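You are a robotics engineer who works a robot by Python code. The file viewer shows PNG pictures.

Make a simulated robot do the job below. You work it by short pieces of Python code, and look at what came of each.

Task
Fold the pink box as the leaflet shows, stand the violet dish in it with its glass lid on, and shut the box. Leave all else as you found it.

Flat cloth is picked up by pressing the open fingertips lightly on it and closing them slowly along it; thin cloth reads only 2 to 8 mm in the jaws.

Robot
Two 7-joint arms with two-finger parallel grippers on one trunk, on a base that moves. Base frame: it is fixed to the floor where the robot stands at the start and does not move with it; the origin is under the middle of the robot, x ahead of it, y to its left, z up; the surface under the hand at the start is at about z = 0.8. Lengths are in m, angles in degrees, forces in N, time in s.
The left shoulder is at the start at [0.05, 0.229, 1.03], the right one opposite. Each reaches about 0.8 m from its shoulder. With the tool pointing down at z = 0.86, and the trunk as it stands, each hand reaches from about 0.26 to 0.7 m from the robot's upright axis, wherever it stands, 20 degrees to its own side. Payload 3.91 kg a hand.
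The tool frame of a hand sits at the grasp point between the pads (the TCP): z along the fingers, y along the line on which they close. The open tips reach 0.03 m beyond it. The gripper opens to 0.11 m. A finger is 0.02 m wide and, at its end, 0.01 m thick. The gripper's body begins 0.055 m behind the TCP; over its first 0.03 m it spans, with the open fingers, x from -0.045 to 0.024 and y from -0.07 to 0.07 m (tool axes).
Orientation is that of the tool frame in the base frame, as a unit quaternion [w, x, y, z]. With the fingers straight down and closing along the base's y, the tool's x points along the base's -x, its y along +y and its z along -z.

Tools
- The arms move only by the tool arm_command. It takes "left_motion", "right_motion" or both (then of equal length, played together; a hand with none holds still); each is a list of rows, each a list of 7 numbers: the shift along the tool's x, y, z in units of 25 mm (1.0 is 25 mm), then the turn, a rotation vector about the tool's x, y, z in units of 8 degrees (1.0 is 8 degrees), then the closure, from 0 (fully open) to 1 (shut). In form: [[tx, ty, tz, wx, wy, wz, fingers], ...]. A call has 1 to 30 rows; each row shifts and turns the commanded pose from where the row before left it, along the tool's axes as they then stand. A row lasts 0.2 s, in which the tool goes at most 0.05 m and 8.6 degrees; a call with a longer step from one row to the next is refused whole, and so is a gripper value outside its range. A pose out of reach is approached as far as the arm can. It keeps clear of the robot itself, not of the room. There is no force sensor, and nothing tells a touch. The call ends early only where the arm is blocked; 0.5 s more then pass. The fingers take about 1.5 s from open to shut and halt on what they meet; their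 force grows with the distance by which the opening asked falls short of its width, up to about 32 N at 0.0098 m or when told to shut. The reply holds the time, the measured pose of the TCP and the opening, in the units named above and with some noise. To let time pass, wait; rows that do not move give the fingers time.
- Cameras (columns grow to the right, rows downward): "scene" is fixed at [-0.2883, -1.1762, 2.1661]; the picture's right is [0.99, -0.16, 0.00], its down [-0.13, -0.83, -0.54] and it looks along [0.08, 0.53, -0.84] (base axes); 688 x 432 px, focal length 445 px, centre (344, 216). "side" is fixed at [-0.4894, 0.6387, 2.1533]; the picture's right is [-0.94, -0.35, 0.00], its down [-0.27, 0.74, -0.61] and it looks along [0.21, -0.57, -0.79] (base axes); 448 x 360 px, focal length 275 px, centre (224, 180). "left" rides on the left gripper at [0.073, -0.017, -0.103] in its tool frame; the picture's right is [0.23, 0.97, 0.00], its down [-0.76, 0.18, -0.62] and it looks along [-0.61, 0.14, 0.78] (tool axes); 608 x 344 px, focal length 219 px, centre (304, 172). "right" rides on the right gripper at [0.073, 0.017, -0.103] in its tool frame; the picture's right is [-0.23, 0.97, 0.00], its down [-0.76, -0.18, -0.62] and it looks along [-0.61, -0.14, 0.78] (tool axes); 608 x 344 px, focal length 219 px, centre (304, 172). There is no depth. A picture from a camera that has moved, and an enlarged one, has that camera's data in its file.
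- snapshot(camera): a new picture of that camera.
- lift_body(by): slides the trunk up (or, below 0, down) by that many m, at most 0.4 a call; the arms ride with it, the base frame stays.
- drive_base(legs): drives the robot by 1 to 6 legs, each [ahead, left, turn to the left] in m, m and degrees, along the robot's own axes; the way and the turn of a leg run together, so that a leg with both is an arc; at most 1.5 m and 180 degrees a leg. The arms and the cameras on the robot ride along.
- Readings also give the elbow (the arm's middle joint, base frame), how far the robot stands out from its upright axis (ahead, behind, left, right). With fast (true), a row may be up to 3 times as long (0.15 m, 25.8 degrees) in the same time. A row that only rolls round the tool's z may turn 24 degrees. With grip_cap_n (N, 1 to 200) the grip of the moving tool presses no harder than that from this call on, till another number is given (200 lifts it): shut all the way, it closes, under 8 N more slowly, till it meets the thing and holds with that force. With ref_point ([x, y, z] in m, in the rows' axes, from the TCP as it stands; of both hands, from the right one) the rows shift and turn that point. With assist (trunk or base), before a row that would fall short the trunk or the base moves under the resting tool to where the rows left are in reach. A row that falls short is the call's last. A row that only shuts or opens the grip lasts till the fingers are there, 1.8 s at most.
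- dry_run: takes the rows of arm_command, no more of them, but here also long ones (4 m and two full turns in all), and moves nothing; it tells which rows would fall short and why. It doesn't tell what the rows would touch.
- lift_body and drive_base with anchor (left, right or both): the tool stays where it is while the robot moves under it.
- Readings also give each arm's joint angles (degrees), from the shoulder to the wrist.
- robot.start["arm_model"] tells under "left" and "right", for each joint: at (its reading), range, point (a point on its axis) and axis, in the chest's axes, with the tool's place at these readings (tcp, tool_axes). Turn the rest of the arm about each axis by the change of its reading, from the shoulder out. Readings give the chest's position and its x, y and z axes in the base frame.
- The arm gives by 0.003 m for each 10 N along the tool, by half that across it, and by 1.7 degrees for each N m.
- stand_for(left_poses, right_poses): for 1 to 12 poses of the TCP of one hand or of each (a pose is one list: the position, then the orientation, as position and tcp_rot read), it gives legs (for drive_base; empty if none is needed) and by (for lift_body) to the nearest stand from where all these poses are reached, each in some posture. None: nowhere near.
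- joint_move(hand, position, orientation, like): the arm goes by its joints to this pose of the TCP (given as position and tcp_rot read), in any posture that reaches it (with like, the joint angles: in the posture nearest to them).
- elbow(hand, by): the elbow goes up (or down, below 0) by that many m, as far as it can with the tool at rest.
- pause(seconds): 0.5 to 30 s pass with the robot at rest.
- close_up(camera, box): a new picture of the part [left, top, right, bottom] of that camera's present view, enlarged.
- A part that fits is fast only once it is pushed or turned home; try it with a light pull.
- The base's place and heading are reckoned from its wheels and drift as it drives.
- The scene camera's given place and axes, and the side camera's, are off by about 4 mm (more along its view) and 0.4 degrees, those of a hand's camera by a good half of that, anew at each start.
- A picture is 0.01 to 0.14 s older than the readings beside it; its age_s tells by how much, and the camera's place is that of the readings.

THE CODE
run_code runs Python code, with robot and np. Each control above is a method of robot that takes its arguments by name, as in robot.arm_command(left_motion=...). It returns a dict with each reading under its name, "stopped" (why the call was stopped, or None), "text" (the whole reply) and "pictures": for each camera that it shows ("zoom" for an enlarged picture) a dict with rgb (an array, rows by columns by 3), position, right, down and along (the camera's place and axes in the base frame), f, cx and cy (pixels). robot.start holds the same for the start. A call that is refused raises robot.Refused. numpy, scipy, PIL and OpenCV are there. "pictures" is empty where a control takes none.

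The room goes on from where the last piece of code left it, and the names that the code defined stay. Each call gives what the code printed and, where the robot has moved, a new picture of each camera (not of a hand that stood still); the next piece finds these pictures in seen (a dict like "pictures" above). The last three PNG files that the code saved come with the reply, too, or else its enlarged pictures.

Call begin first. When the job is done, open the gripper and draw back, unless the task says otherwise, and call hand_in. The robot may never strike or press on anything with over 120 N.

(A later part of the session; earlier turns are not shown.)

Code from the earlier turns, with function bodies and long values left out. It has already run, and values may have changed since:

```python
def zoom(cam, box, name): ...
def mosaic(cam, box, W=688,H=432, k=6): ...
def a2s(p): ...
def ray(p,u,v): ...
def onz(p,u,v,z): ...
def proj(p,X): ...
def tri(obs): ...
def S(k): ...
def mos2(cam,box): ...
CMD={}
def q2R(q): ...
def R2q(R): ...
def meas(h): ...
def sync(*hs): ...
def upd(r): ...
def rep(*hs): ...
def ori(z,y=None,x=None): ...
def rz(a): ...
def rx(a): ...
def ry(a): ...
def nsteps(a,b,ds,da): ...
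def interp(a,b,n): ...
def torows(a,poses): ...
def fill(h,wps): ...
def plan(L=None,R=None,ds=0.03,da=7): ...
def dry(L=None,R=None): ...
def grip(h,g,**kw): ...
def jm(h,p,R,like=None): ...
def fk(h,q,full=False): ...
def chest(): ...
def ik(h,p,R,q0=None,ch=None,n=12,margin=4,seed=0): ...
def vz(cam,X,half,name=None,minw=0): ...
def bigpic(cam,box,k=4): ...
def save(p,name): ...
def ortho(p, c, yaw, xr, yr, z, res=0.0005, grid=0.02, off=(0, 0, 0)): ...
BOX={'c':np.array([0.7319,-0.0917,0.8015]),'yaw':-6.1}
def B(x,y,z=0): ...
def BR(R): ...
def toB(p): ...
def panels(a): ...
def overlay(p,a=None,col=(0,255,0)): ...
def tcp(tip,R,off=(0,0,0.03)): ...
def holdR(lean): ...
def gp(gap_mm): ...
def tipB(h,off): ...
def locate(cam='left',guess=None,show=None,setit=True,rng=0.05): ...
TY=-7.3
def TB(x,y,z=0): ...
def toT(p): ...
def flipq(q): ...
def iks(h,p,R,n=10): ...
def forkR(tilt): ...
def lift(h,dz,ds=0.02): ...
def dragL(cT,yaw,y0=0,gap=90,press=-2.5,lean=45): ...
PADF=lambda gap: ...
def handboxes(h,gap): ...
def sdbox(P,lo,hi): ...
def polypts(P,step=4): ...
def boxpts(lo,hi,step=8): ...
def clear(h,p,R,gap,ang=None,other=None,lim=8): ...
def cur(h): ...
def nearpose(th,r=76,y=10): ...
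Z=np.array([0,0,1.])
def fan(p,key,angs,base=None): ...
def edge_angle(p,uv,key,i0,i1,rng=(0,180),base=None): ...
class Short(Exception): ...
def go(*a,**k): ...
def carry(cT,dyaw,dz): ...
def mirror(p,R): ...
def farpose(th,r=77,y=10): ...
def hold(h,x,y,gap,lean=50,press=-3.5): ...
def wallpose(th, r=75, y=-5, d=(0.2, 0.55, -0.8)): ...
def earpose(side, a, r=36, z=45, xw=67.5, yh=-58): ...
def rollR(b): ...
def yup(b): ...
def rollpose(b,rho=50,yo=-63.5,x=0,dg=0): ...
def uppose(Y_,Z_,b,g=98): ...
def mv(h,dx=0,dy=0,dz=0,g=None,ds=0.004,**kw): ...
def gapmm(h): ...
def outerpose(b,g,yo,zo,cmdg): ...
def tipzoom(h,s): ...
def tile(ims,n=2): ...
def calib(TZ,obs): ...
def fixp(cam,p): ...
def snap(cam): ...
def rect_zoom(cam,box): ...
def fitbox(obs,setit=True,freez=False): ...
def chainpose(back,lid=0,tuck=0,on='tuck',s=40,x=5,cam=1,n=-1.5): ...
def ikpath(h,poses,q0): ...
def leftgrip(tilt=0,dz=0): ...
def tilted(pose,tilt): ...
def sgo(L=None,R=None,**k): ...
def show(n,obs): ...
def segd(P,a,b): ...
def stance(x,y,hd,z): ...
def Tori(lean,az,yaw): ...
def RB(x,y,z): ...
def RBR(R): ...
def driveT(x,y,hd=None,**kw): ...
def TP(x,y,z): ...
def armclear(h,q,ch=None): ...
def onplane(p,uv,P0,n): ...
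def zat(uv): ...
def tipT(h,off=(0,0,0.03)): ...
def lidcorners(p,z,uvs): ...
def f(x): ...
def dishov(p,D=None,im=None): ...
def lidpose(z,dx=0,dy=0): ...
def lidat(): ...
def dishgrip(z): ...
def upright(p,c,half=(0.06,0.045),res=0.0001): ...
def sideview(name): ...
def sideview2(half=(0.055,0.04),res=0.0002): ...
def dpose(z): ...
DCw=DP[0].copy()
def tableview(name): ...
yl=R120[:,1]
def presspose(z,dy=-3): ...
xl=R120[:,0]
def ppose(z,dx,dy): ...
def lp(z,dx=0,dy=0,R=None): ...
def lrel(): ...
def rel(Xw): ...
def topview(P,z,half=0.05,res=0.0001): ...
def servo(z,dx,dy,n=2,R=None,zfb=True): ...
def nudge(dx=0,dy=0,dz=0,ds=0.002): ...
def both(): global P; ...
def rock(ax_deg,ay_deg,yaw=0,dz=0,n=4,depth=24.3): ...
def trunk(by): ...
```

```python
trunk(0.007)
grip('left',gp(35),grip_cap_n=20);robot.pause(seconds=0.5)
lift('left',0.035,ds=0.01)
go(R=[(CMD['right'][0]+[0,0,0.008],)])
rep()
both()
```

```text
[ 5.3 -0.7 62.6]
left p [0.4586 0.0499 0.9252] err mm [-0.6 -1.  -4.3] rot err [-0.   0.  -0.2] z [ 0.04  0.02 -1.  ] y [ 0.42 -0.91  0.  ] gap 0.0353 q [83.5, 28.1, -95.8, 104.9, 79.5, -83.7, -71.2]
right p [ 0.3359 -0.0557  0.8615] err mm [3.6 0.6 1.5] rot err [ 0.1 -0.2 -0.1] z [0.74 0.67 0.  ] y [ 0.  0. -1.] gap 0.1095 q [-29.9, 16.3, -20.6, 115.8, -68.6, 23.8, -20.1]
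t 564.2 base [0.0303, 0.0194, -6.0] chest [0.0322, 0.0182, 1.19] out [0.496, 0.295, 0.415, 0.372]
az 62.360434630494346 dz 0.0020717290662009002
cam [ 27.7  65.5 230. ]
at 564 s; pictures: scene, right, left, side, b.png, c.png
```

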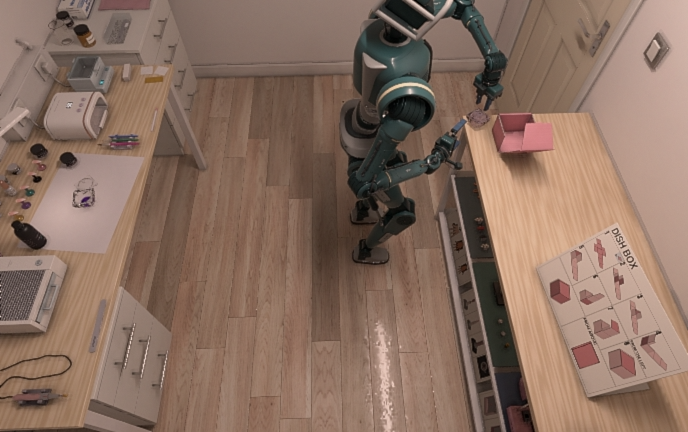

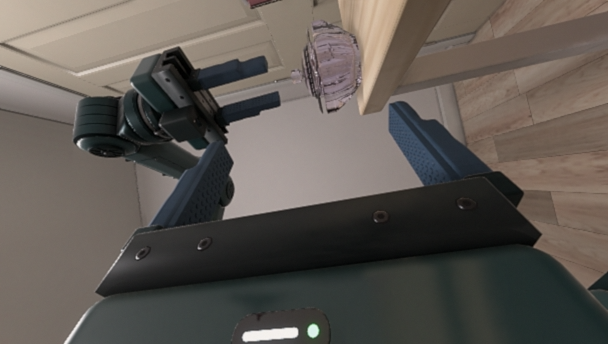

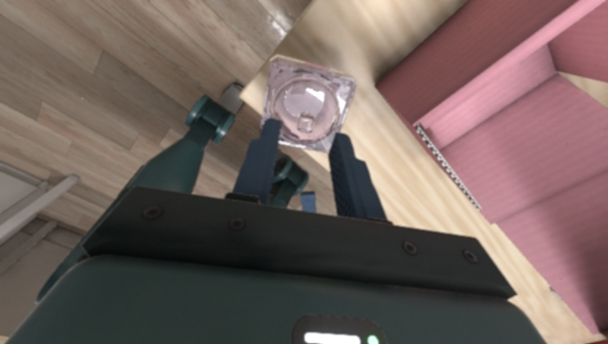

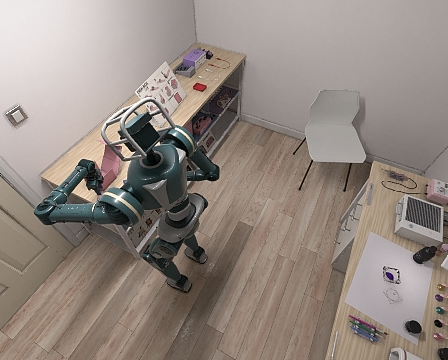

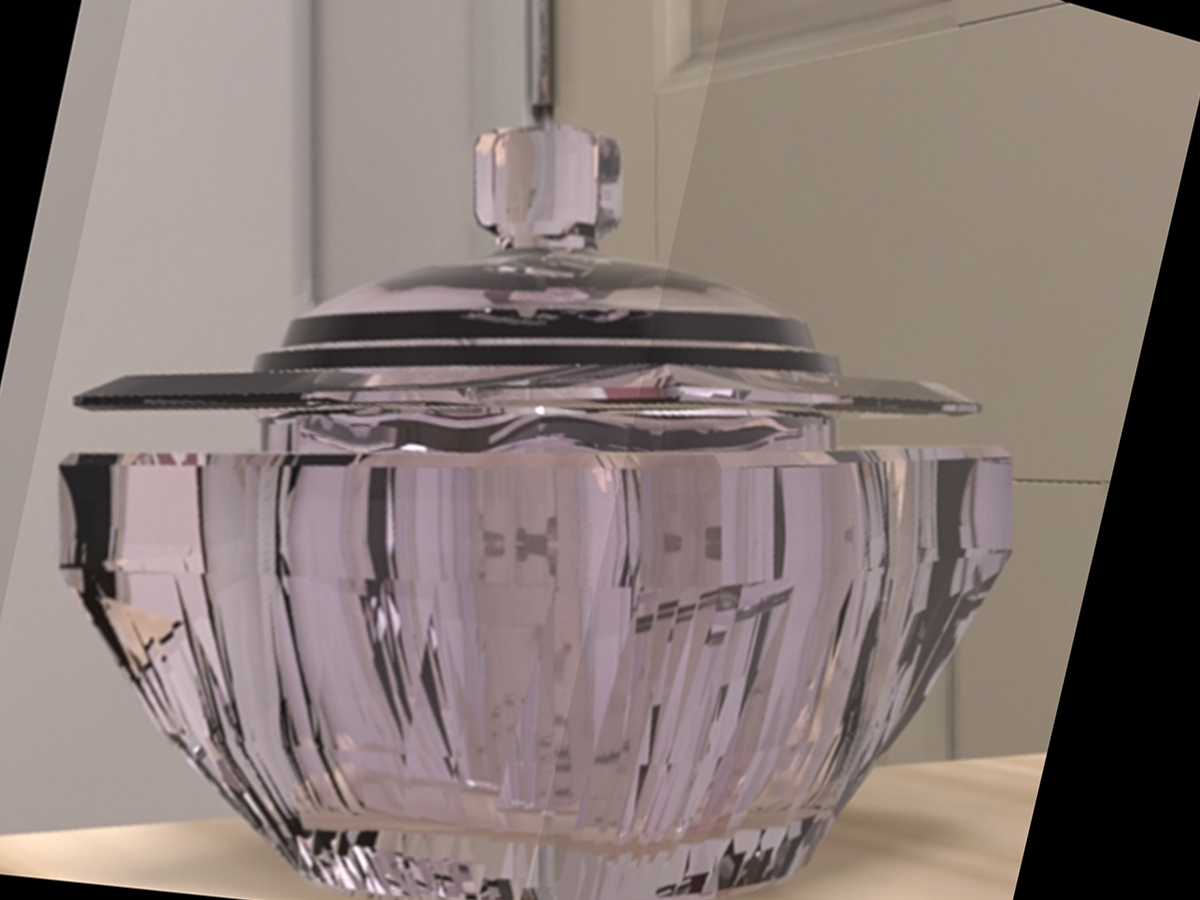

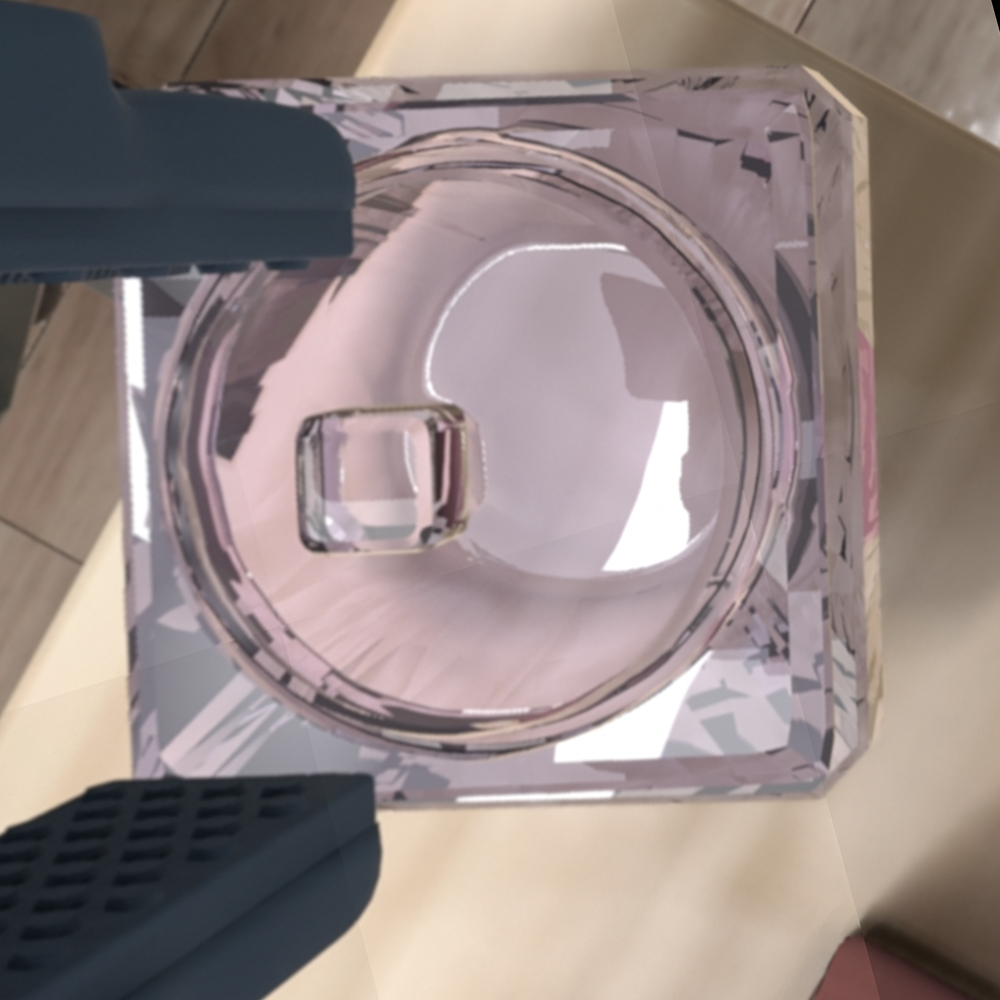

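```python
DW=np.r_[(DCw+xl*0.0061-yl*0.001)[:2],0.8015];DYAW=121.6;print(toT(DW))
BOX['yaw']=TY+180
R90=Tori(0,0,90)
sgo(L=[(CMD['left'][0]+[0,0,0.09],None,0),(tcp(TB(130,-90,200),R90),R90)])
rep()
p=snap('left');u,v=proj(p,B(0,0,50));print(u,v)
PB=bigpic('left',[150,0,480,230],4)
save(overlay(PB),'a.png')
PS=vz('scene',B(0,30,60),0.2);save(overlay(PS),'b.png')
```

```text
[ 42.2 -40.8   1.5]
left p [ 0.5406 -0.0116  1.0264] err mm [ 0.2 -2.7 -3.6] rot err [ 0.1  0.1 -0.1] z [-0.  0. -1.] y [ 0.99 -0.13 -0.  ] gap 0.1098 q [92.5, 13.6, -88.7, 76.7, 92.0, -92.4, -28.0]
right p [ 0.3357 -0.0555  0.8618] err mm [3.4 0.8 1.8] rot err [ 0.1 -0.2 -0.1] z [0.74 0.67 0.  ] y [ 0.  0. -1.] gap 0.1095 q [-29.9, 16.2, -20.6, 115.6, -68.4, 23.8, -20.4]
t 567.0 base [0.0303, 0.0194, -6.0] chest [0.0312, 0.0203, 1.1902] out [0.579, 0.295, 0.342, 0.371]
325.25230924295397 125.22720134324484
at 567 s; pictures: scene, left, side, a.png, b.png
```

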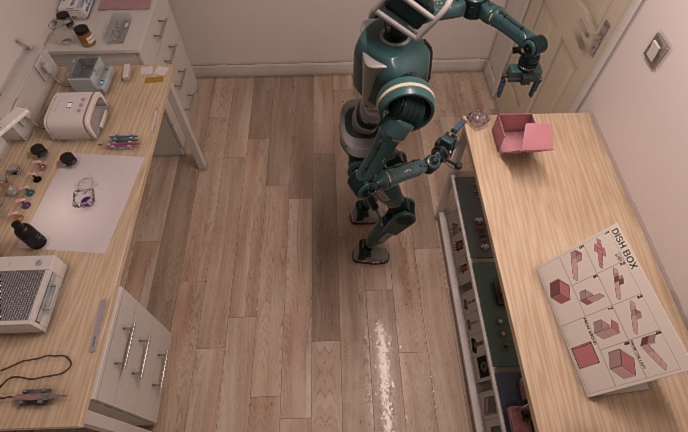

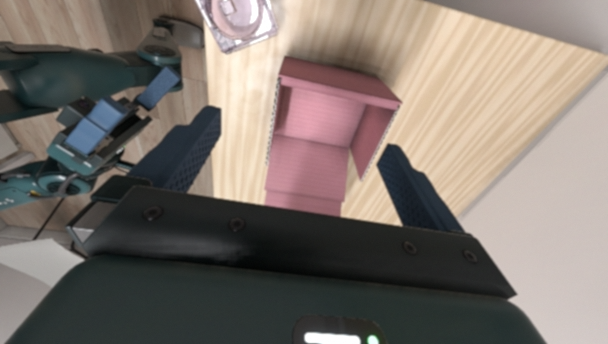

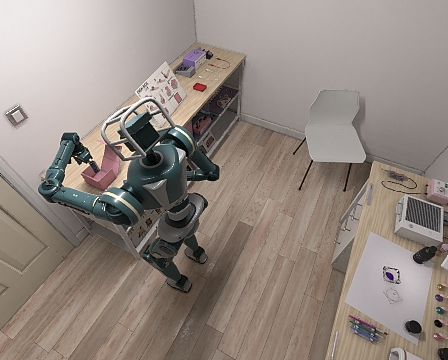

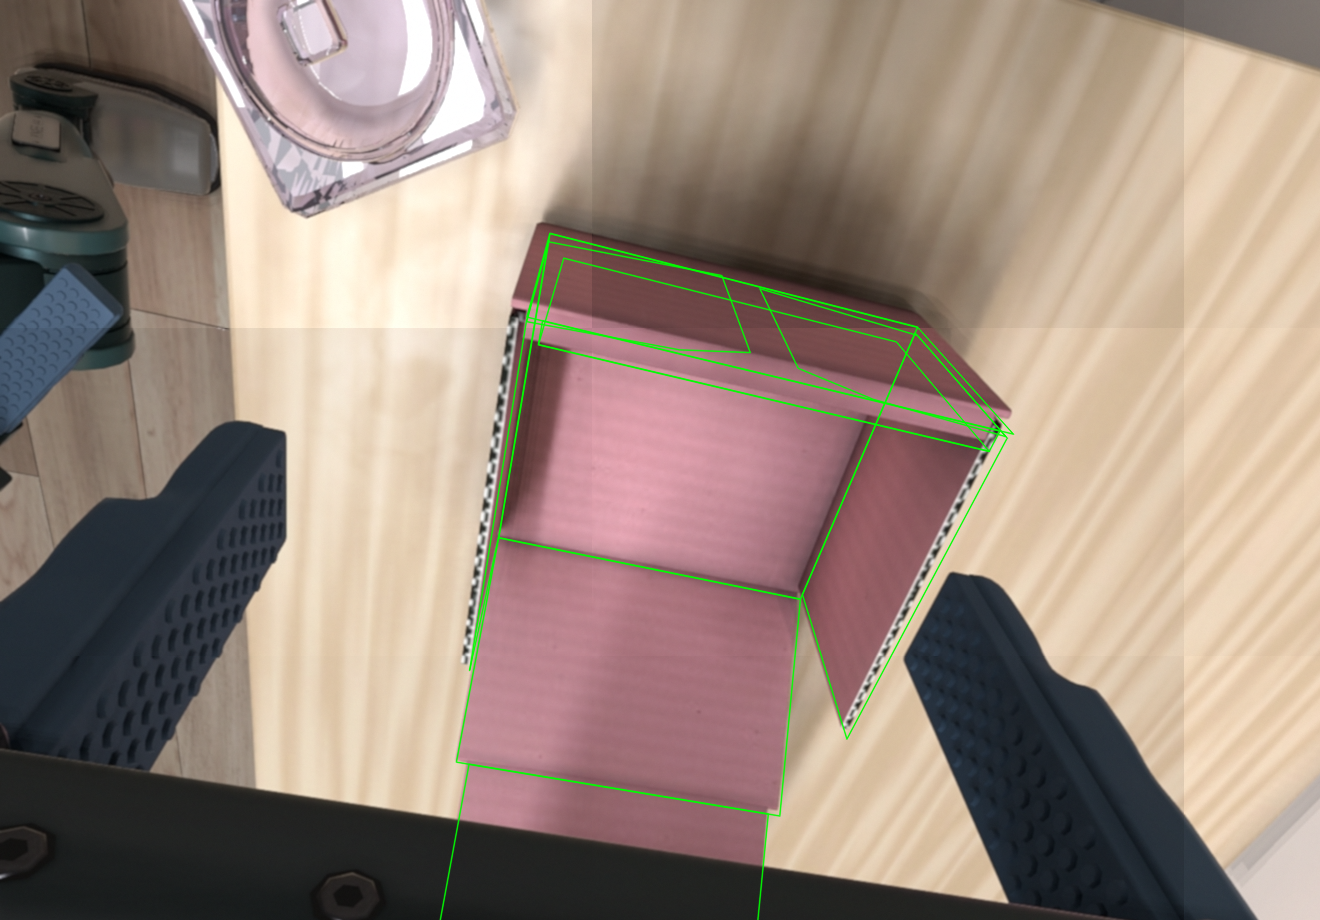

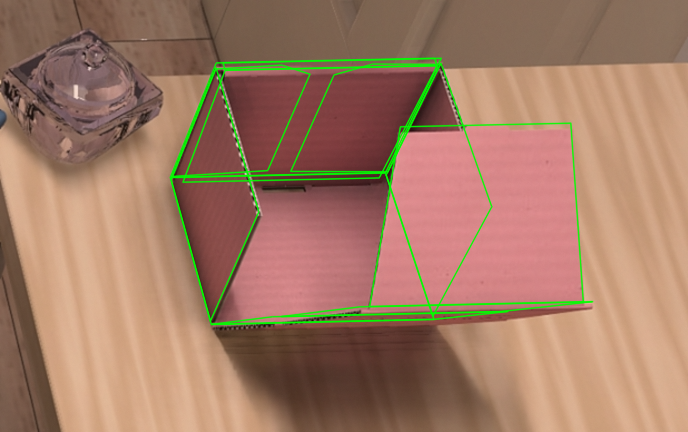

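```python
fitbox([(PB,(66,56,96),(465,662)),(PB,(-66,56,96),(846,728)),(PB,(67,-62.5,97),(512,303)),(PB,(-67,-62.5,97),(1012,412)),(PB,(67,-62.5,1),(538,223))])
print(BOX,toT(BOX['c']))
save(overlay(PB),'a.png')
RBx=BR(ori((0,0,-1),x=(0,-1,0)))
for y in (0,5,10):
    for z in (120,60,23):
        print(y,z,clear('left',tcp(B(0,y,z),RBx),RBx,82,lim=14))
RD=Tori(0,0,DYAW)
print(clear('left',tcp(DW+Z*0.021,RD),RD,90,lim=14))
RD2=Tori(0,0,DYAW-90)
print(clear('left',tcp(DW+Z*0.021,RD2),RD2,90,lim=14))
```

```text
fit [-2.68  2.76  1.17 -0.  ] res mm [ 0.7  2.5 -0.7  1.3  0.  -1.1 -0.4 -0.9  0.4 -1.1]
{'c': array([ 0.5704, -0.067 ,  0.8017]), 'yaw': np.float64(173.87420583174085)} [ 167.1 -143.8    1.7]
0 120 []
0 60 ['far:fm1=9', 'near:fp1=9']
0 23 ['far:fm2=5', 'near:fp2=5']
5 120 []
5 60 ['far:fm1=9', 'near:fp1=9']
5 23 ['far:fm2=5', 'near:fp2=5']
10 120 []
10 60 ['far:fm1=9', 'near:fp1=9']
10 23 ['far:fm2=5', 'near:fp2=5']
[]
['far:rail=11', 'farear:rail=12', 'front:rail=9', 'strip:rail=10', 'inner:rail=10']
at 567 s; pictures: a.png
```

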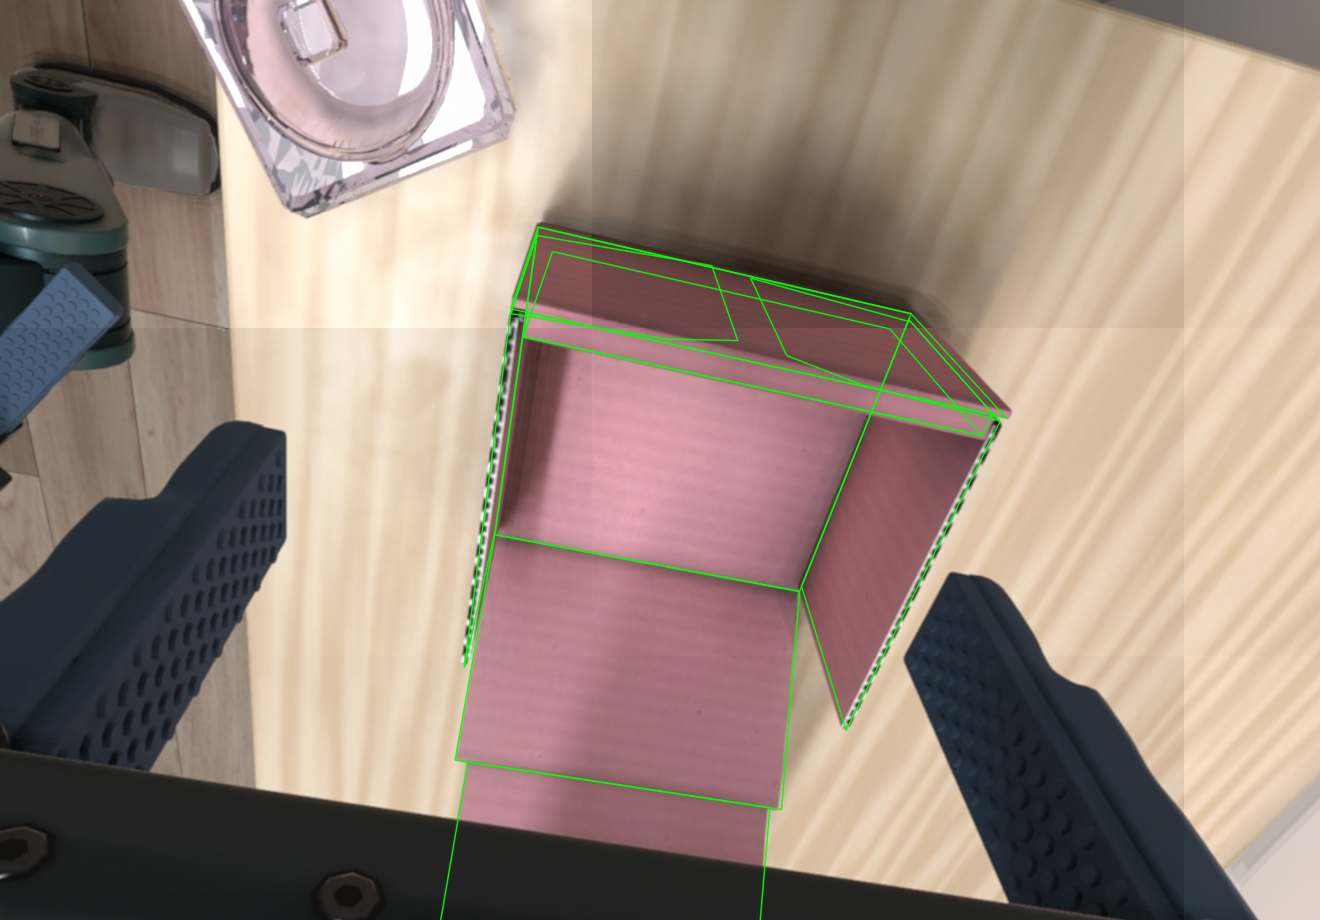

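```python
sgo(L=[(tcp(DW+Z*0.16,RD),RD,gp(96)),(tcp(DW+Z*0.09,RD),RD)])
go(L=[(tcp(DW+Z*0.05,RD),RD)],ds=0.01)
rep();print(lrel())
both()
```

```text
left p [0.4584 0.0516 0.8779] err mm [-1.1  0.6 -3.6] rot err [ 0.1 -0.1 -0.1] z [ 0.  0. -1.] y [0.91 0.41 0.  ] gap 0.0961 q [78.3, 27.6, -98.4, 100.5, 76.9, -78.5, 15.2]
right p [ 0.3359 -0.0555  0.8617] err mm [3.6 0.8 1.7] rot err [ 0.1 -0.2 -0.1] z [0.74 0.67 0.  ] y [ 0.  0. -1.] gap 0.1095 q [-29.9, 15.8, -20.4, 115.1, -68.1, 24.3, -21.0]
t 570.2 base [0.0303, 0.0194, -6.0] chest [0.0304, 0.0188, 1.1933] out [0.483, 0.295, 0.415, 0.369]
[ 7.1 -1.8 47.9]
az 62.31875554822578 dz 0.0022717290662008782
cam [ 79.1 -20.1 179. ]
at 570 s; pictures: scene, left, side, b.png, c.png
```

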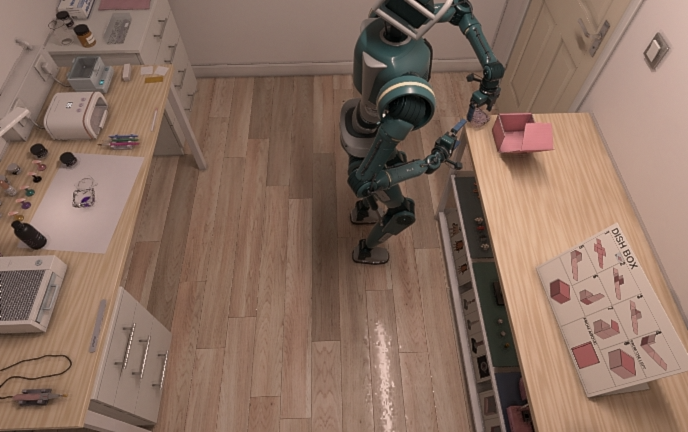

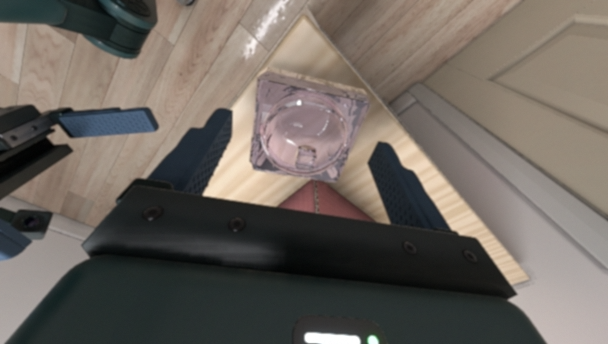

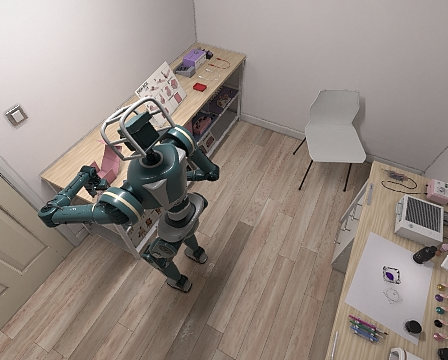

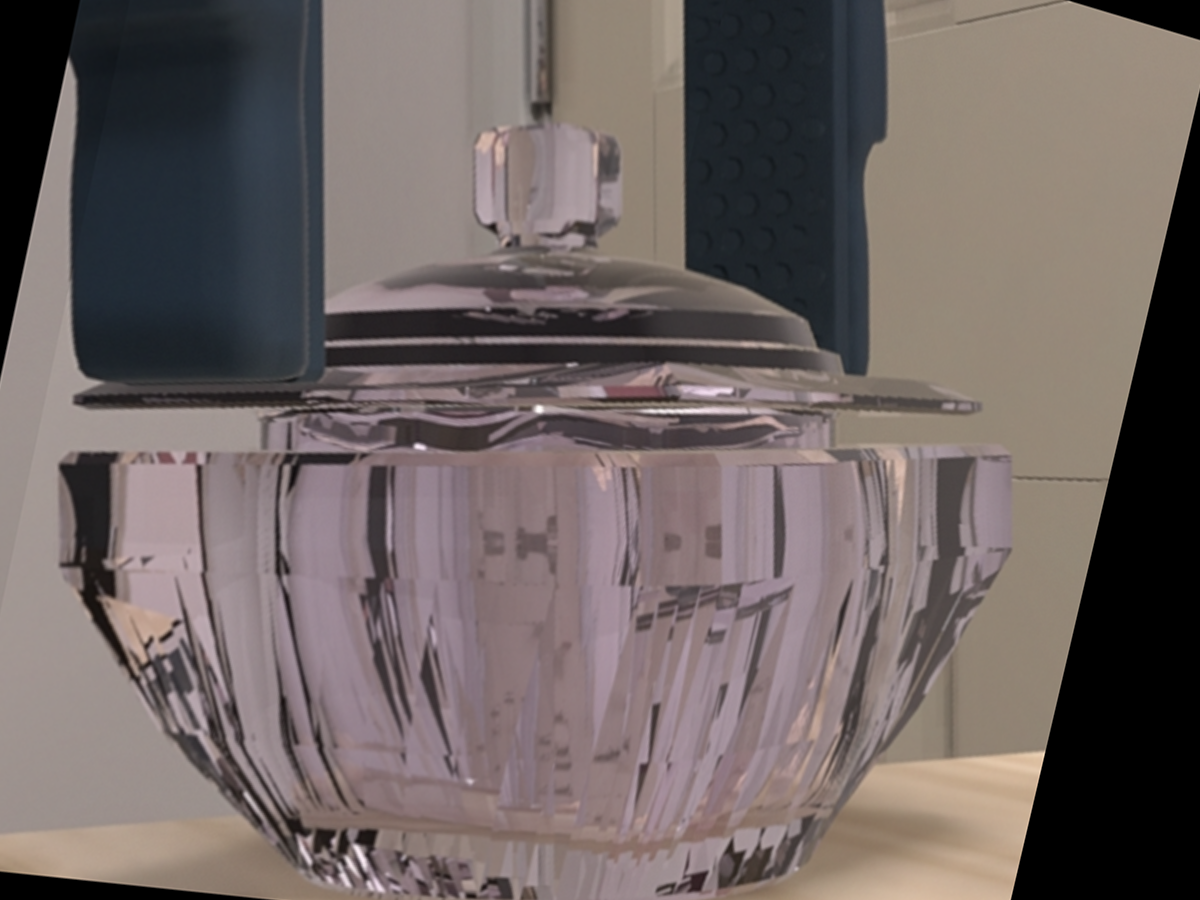

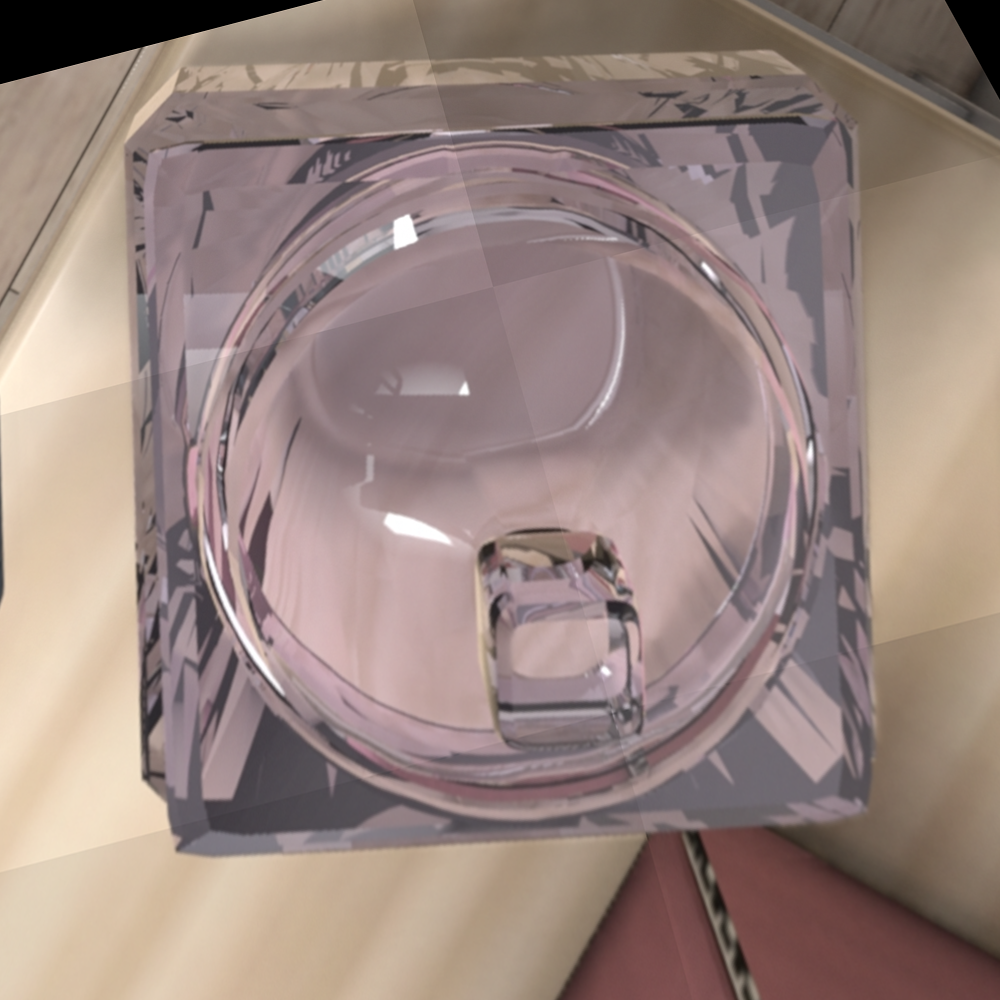

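```python
nudge(-2,1.5,-23.5,ds=0.008)
grip('left',1,grip_cap_n=6);robot.pause(seconds=0.8)
grip('left',1,grip_cap_n=20);print(gapmm('left'),lrel());GZ=lrel()[2]
tableview('a.png')
lift('left',0.02,ds=0.006)
print(gapmm('left'),lrel())
tableview('b.png')
```

```text
[ 3.   0.1 24.9]
73.4 [ 4.1 -0.1 25.1]
az 62.28921650087164 dz 0.002471729066200856
73.4 [ 3.8  1.6 44.7]
az 62.30659269311632 dz 0.002471729066200856
at 576 s; pictures: scene, left, side, a.png, b.png
```

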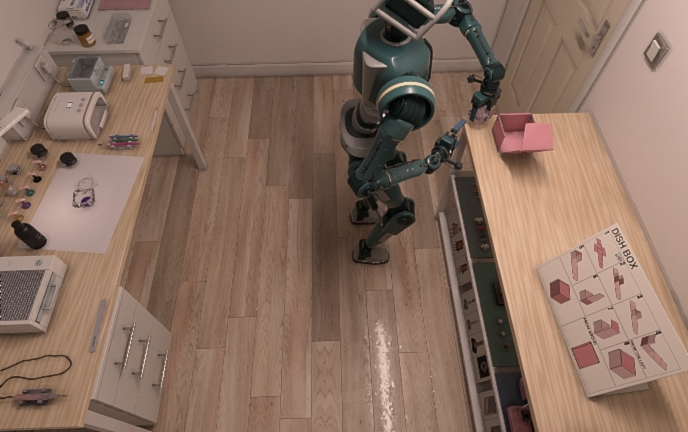

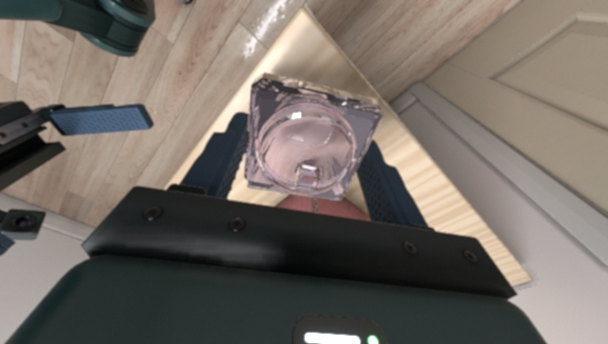

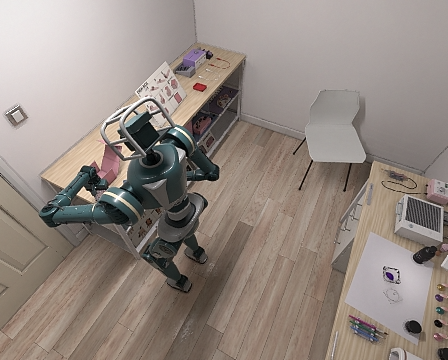

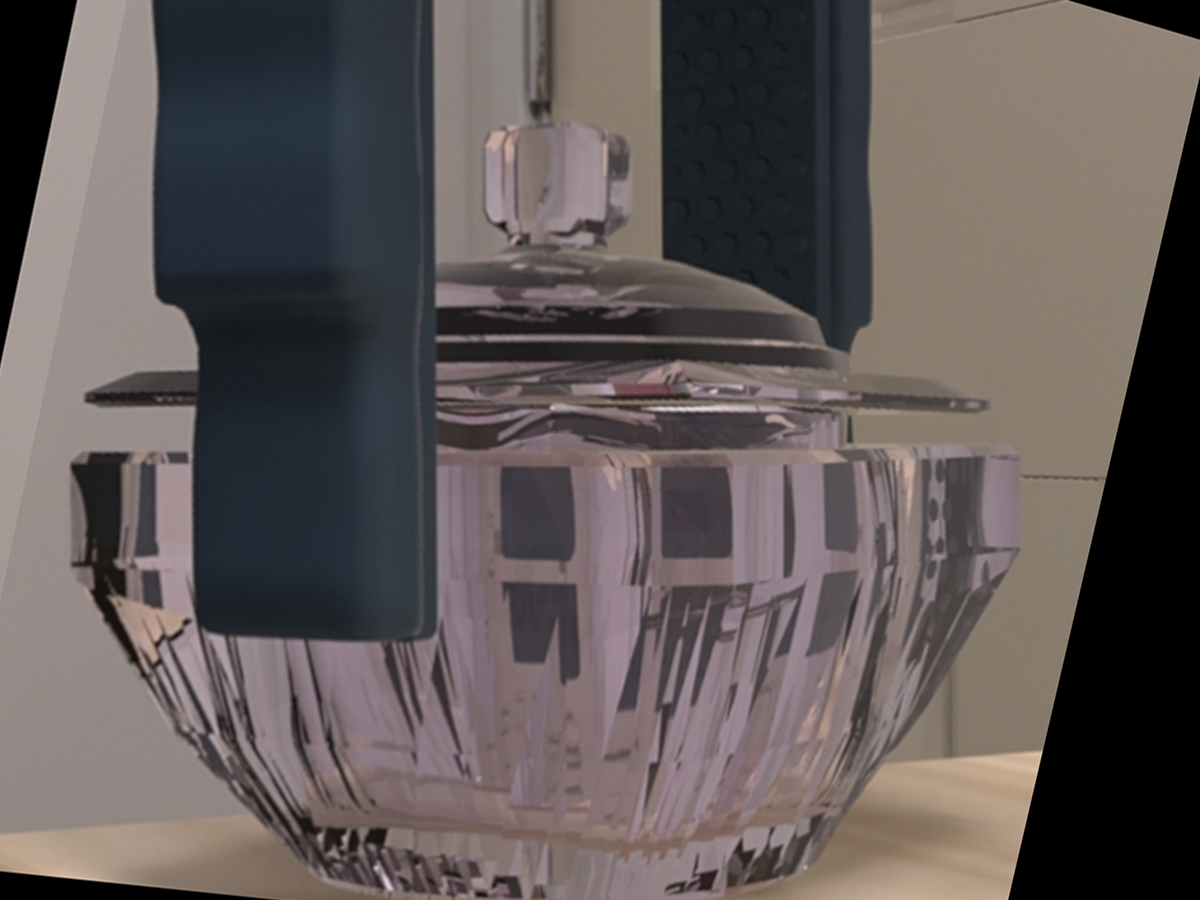

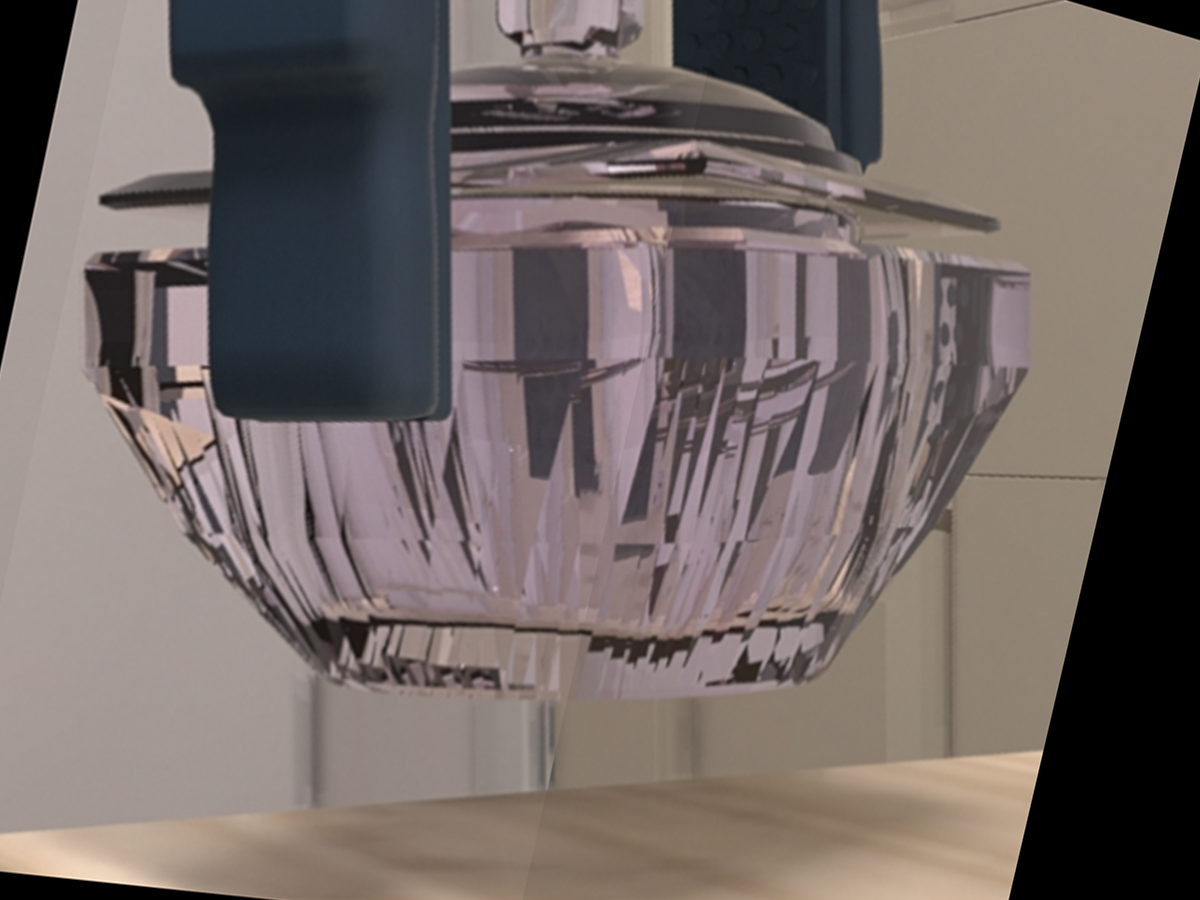

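```python
sgo(L=[(CMD['left'][0]+[0,0,0.105],),(tcp(B(0,7,150),RBx),RBx)],ds=0.015,da=4)
go(L=[(tcp(B(0,7,105),RBx),RBx)],ds=0.008)
rep();print(tipB('left'))
PB=bigpic('left',[130,0,500,230],3)
save(overlay(PB),'a.png')
PS=vz('scene',B(0,10,80),0.16);save(PS,'b.png')
```

```text
left p [ 0.5686 -0.0748  0.9323] err mm [-1.  -0.8 -4.4] rot err [-0.1 -0.2 -0.2] z [ 0. -0. -1.] y [ 0.99 -0.11  0.  ] gap 0.0734 q [83.3, -2.2, -92.0, 52.6, 85.7, -84.4, -35.1]
right p [ 0.3358 -0.0555  0.8618] err mm [3.5 0.8 1.8] rot err [-0.1 -0.3 -0.1] z [0.74 0.67 0.  ] y [ 0.01 -0.   -1.  ] gap 0.1095 q [-29.9, 16.2, -20.6, 115.7, -68.6, 23.8, -20.2]
t 581.4 base [0.0303, 0.0194, -6.0] chest [0.0309, 0.0192, 1.1913] out [0.6, 0.295, 0.295, 0.371]
Traceback (most recent call last):
  File "code149", line 3, in <module>
    rep();print(tipB('left'))
                ~~~~^^^^^^^^
TypeError: tipB() missing 1 required positional argument: 'off'
at 581 s; pictures: scene, left, side
```

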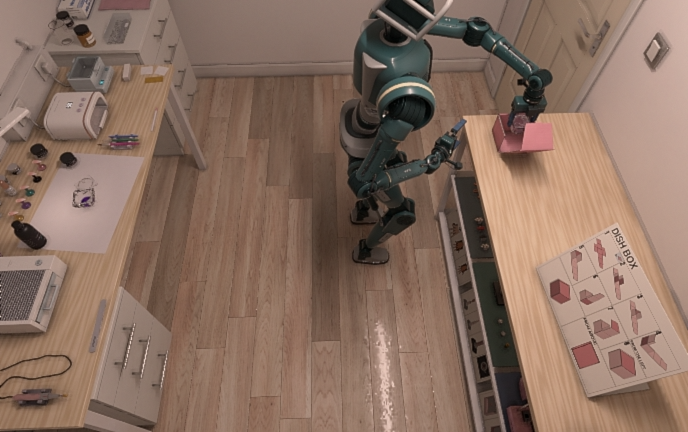

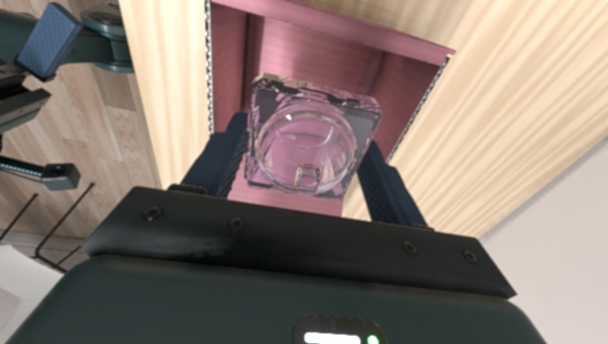

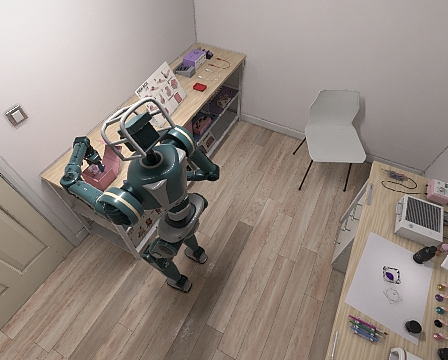

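```python
O3=(0,0,0.03)
print(tipB('left',O3))
PB=bigpic('left',[130,0,500,230],3)
save(overlay(PB),'a.png')
dry(L=[(tcp(B(0,7,60),RBx),RBx),(tcp(B(0,7,25),RBx),RBx)])
```

```text
[  0.8   8.  100.6]
every row is in reach
at 581 s; pictures: scene, side, a.png
```

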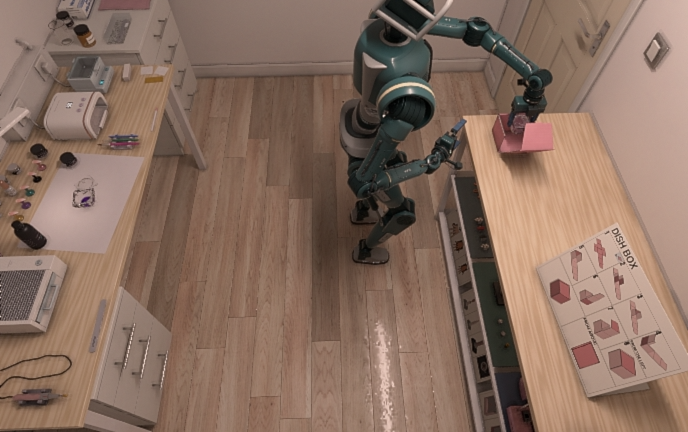

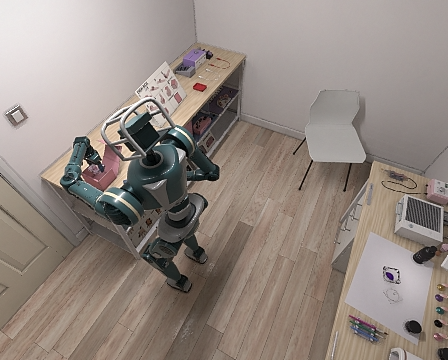

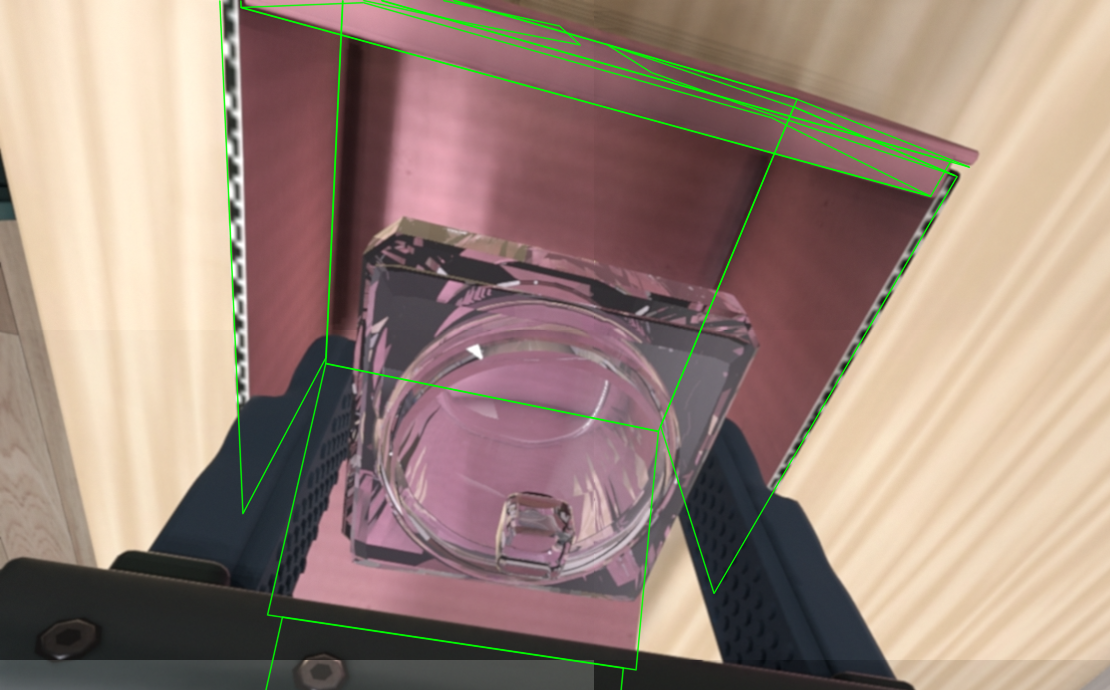

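```python
for z in (70,45,36,33,31,29,27):
    go(L=[(tcp(B(-0.5,6,z),RBx),RBx)],ds=0.006);t=tipB('left',O3);print(z,t)
PB=bigpic('left',[130,0,500,230],3)
save(PB,'a.png')
PS=vz('scene',B(0,10,80),0.16);save(PS,'b.png')
```

```text
70 [ 0.1  8.  66.5]
45 [-0.9  7.2 42.4]
36 [-0.4  7.9 33.8]
33 [-1.4  7.  30.8]
31 [-1.2  7.3 29.1]
29 [-1.1  7.3 26.9]
27 [-1.1  7.3 26.8]
at 587 s; pictures: scene, left, side, a.png, b.png
```

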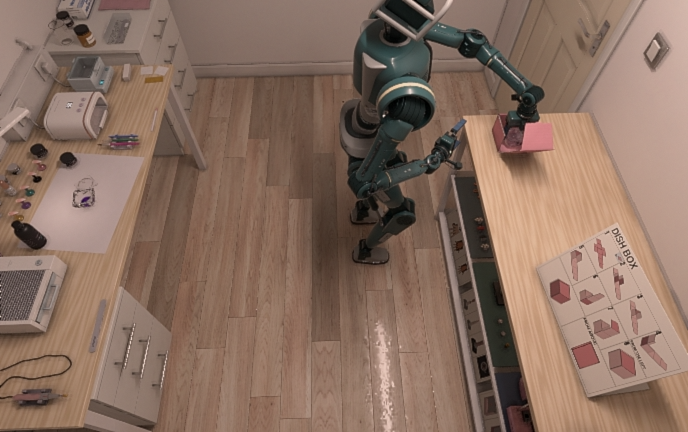

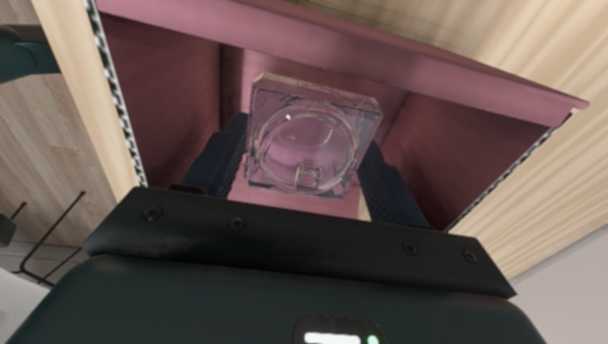

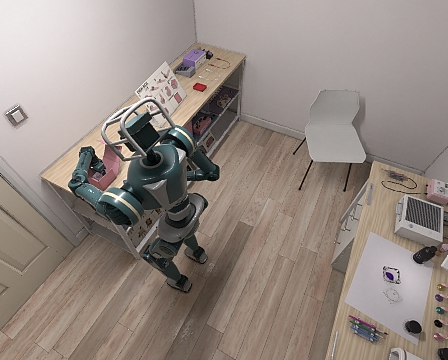

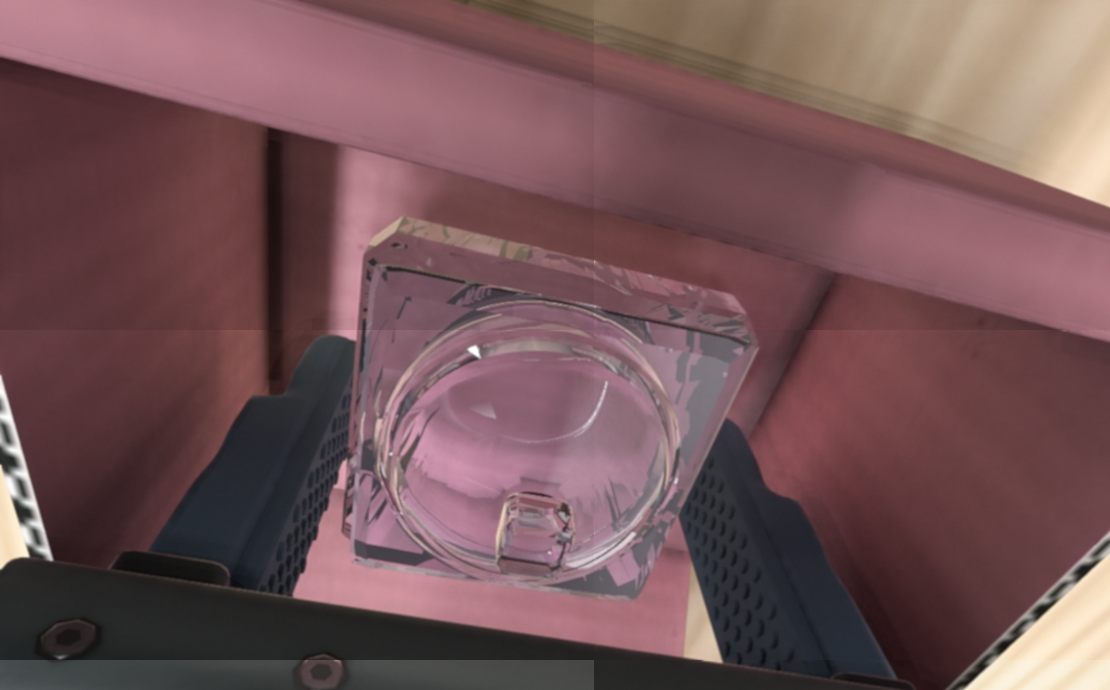

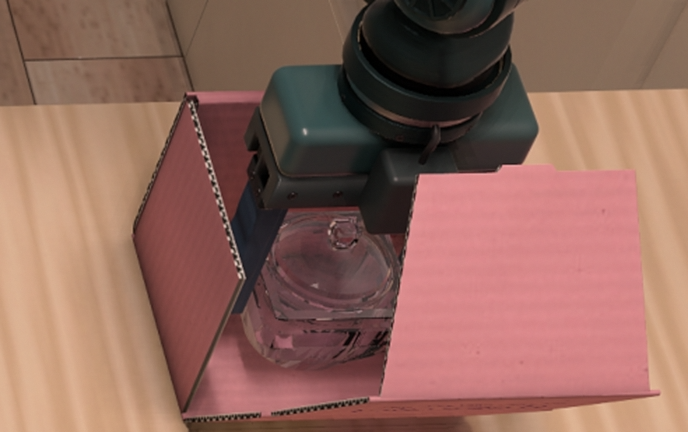

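```python
grip('left',gp(79.5));robot.pause(seconds=0.5);print(gapmm('left'))
go(L=[(tcp(B(0,7,60),RBx),RBx)],ds=0.005);print(tipB('left',O3))
go(L=[(tcp(B(0,7,125),RBx),RBx)],ds=0.01)
go(L=[(tcp(B(0,-20,160),RBx),RBx,0)],ds=0.02)
rep()
PB=bigpic('left',[150,0,480,230],4)
save(overlay(PB),'a.png')
PS=vz('scene',B(0,10,60),0.14);save(PS,'b.png')
```

```text
79.2
[ 0.3  7.2 58.9]
left p [ 0.5714 -0.0473  0.9902] err mm [-1.1 -0.2 -1.5] rot err [-0.1 -0.2 -0.2] z [ 0. -0. -1.] y [ 0.99 -0.11  0.  ] gap 0.1102 q [88.7, 3.7, -90.5, 60.0, 89.1, -88.6, -33.9]
right p [ 0.3359 -0.0555  0.8618] err mm [3.6 0.8 1.8] rot err [ 0.  -0.3  0. ] z [0.74 0.67 0.  ] y [ 0.01  0.   -1.  ] gap 0.1095 q [-29.9, 15.6, -20.3, 115.0, -68.1, 24.5, -21.1]
t 593.0 base [0.0303, 0.0194, -6.0] chest [0.0316, 0.019, 1.1938] out [0.614, 0.295, 0.295, 0.368]
at 593 s; pictures: scene, left, side, a.png, b.png
```

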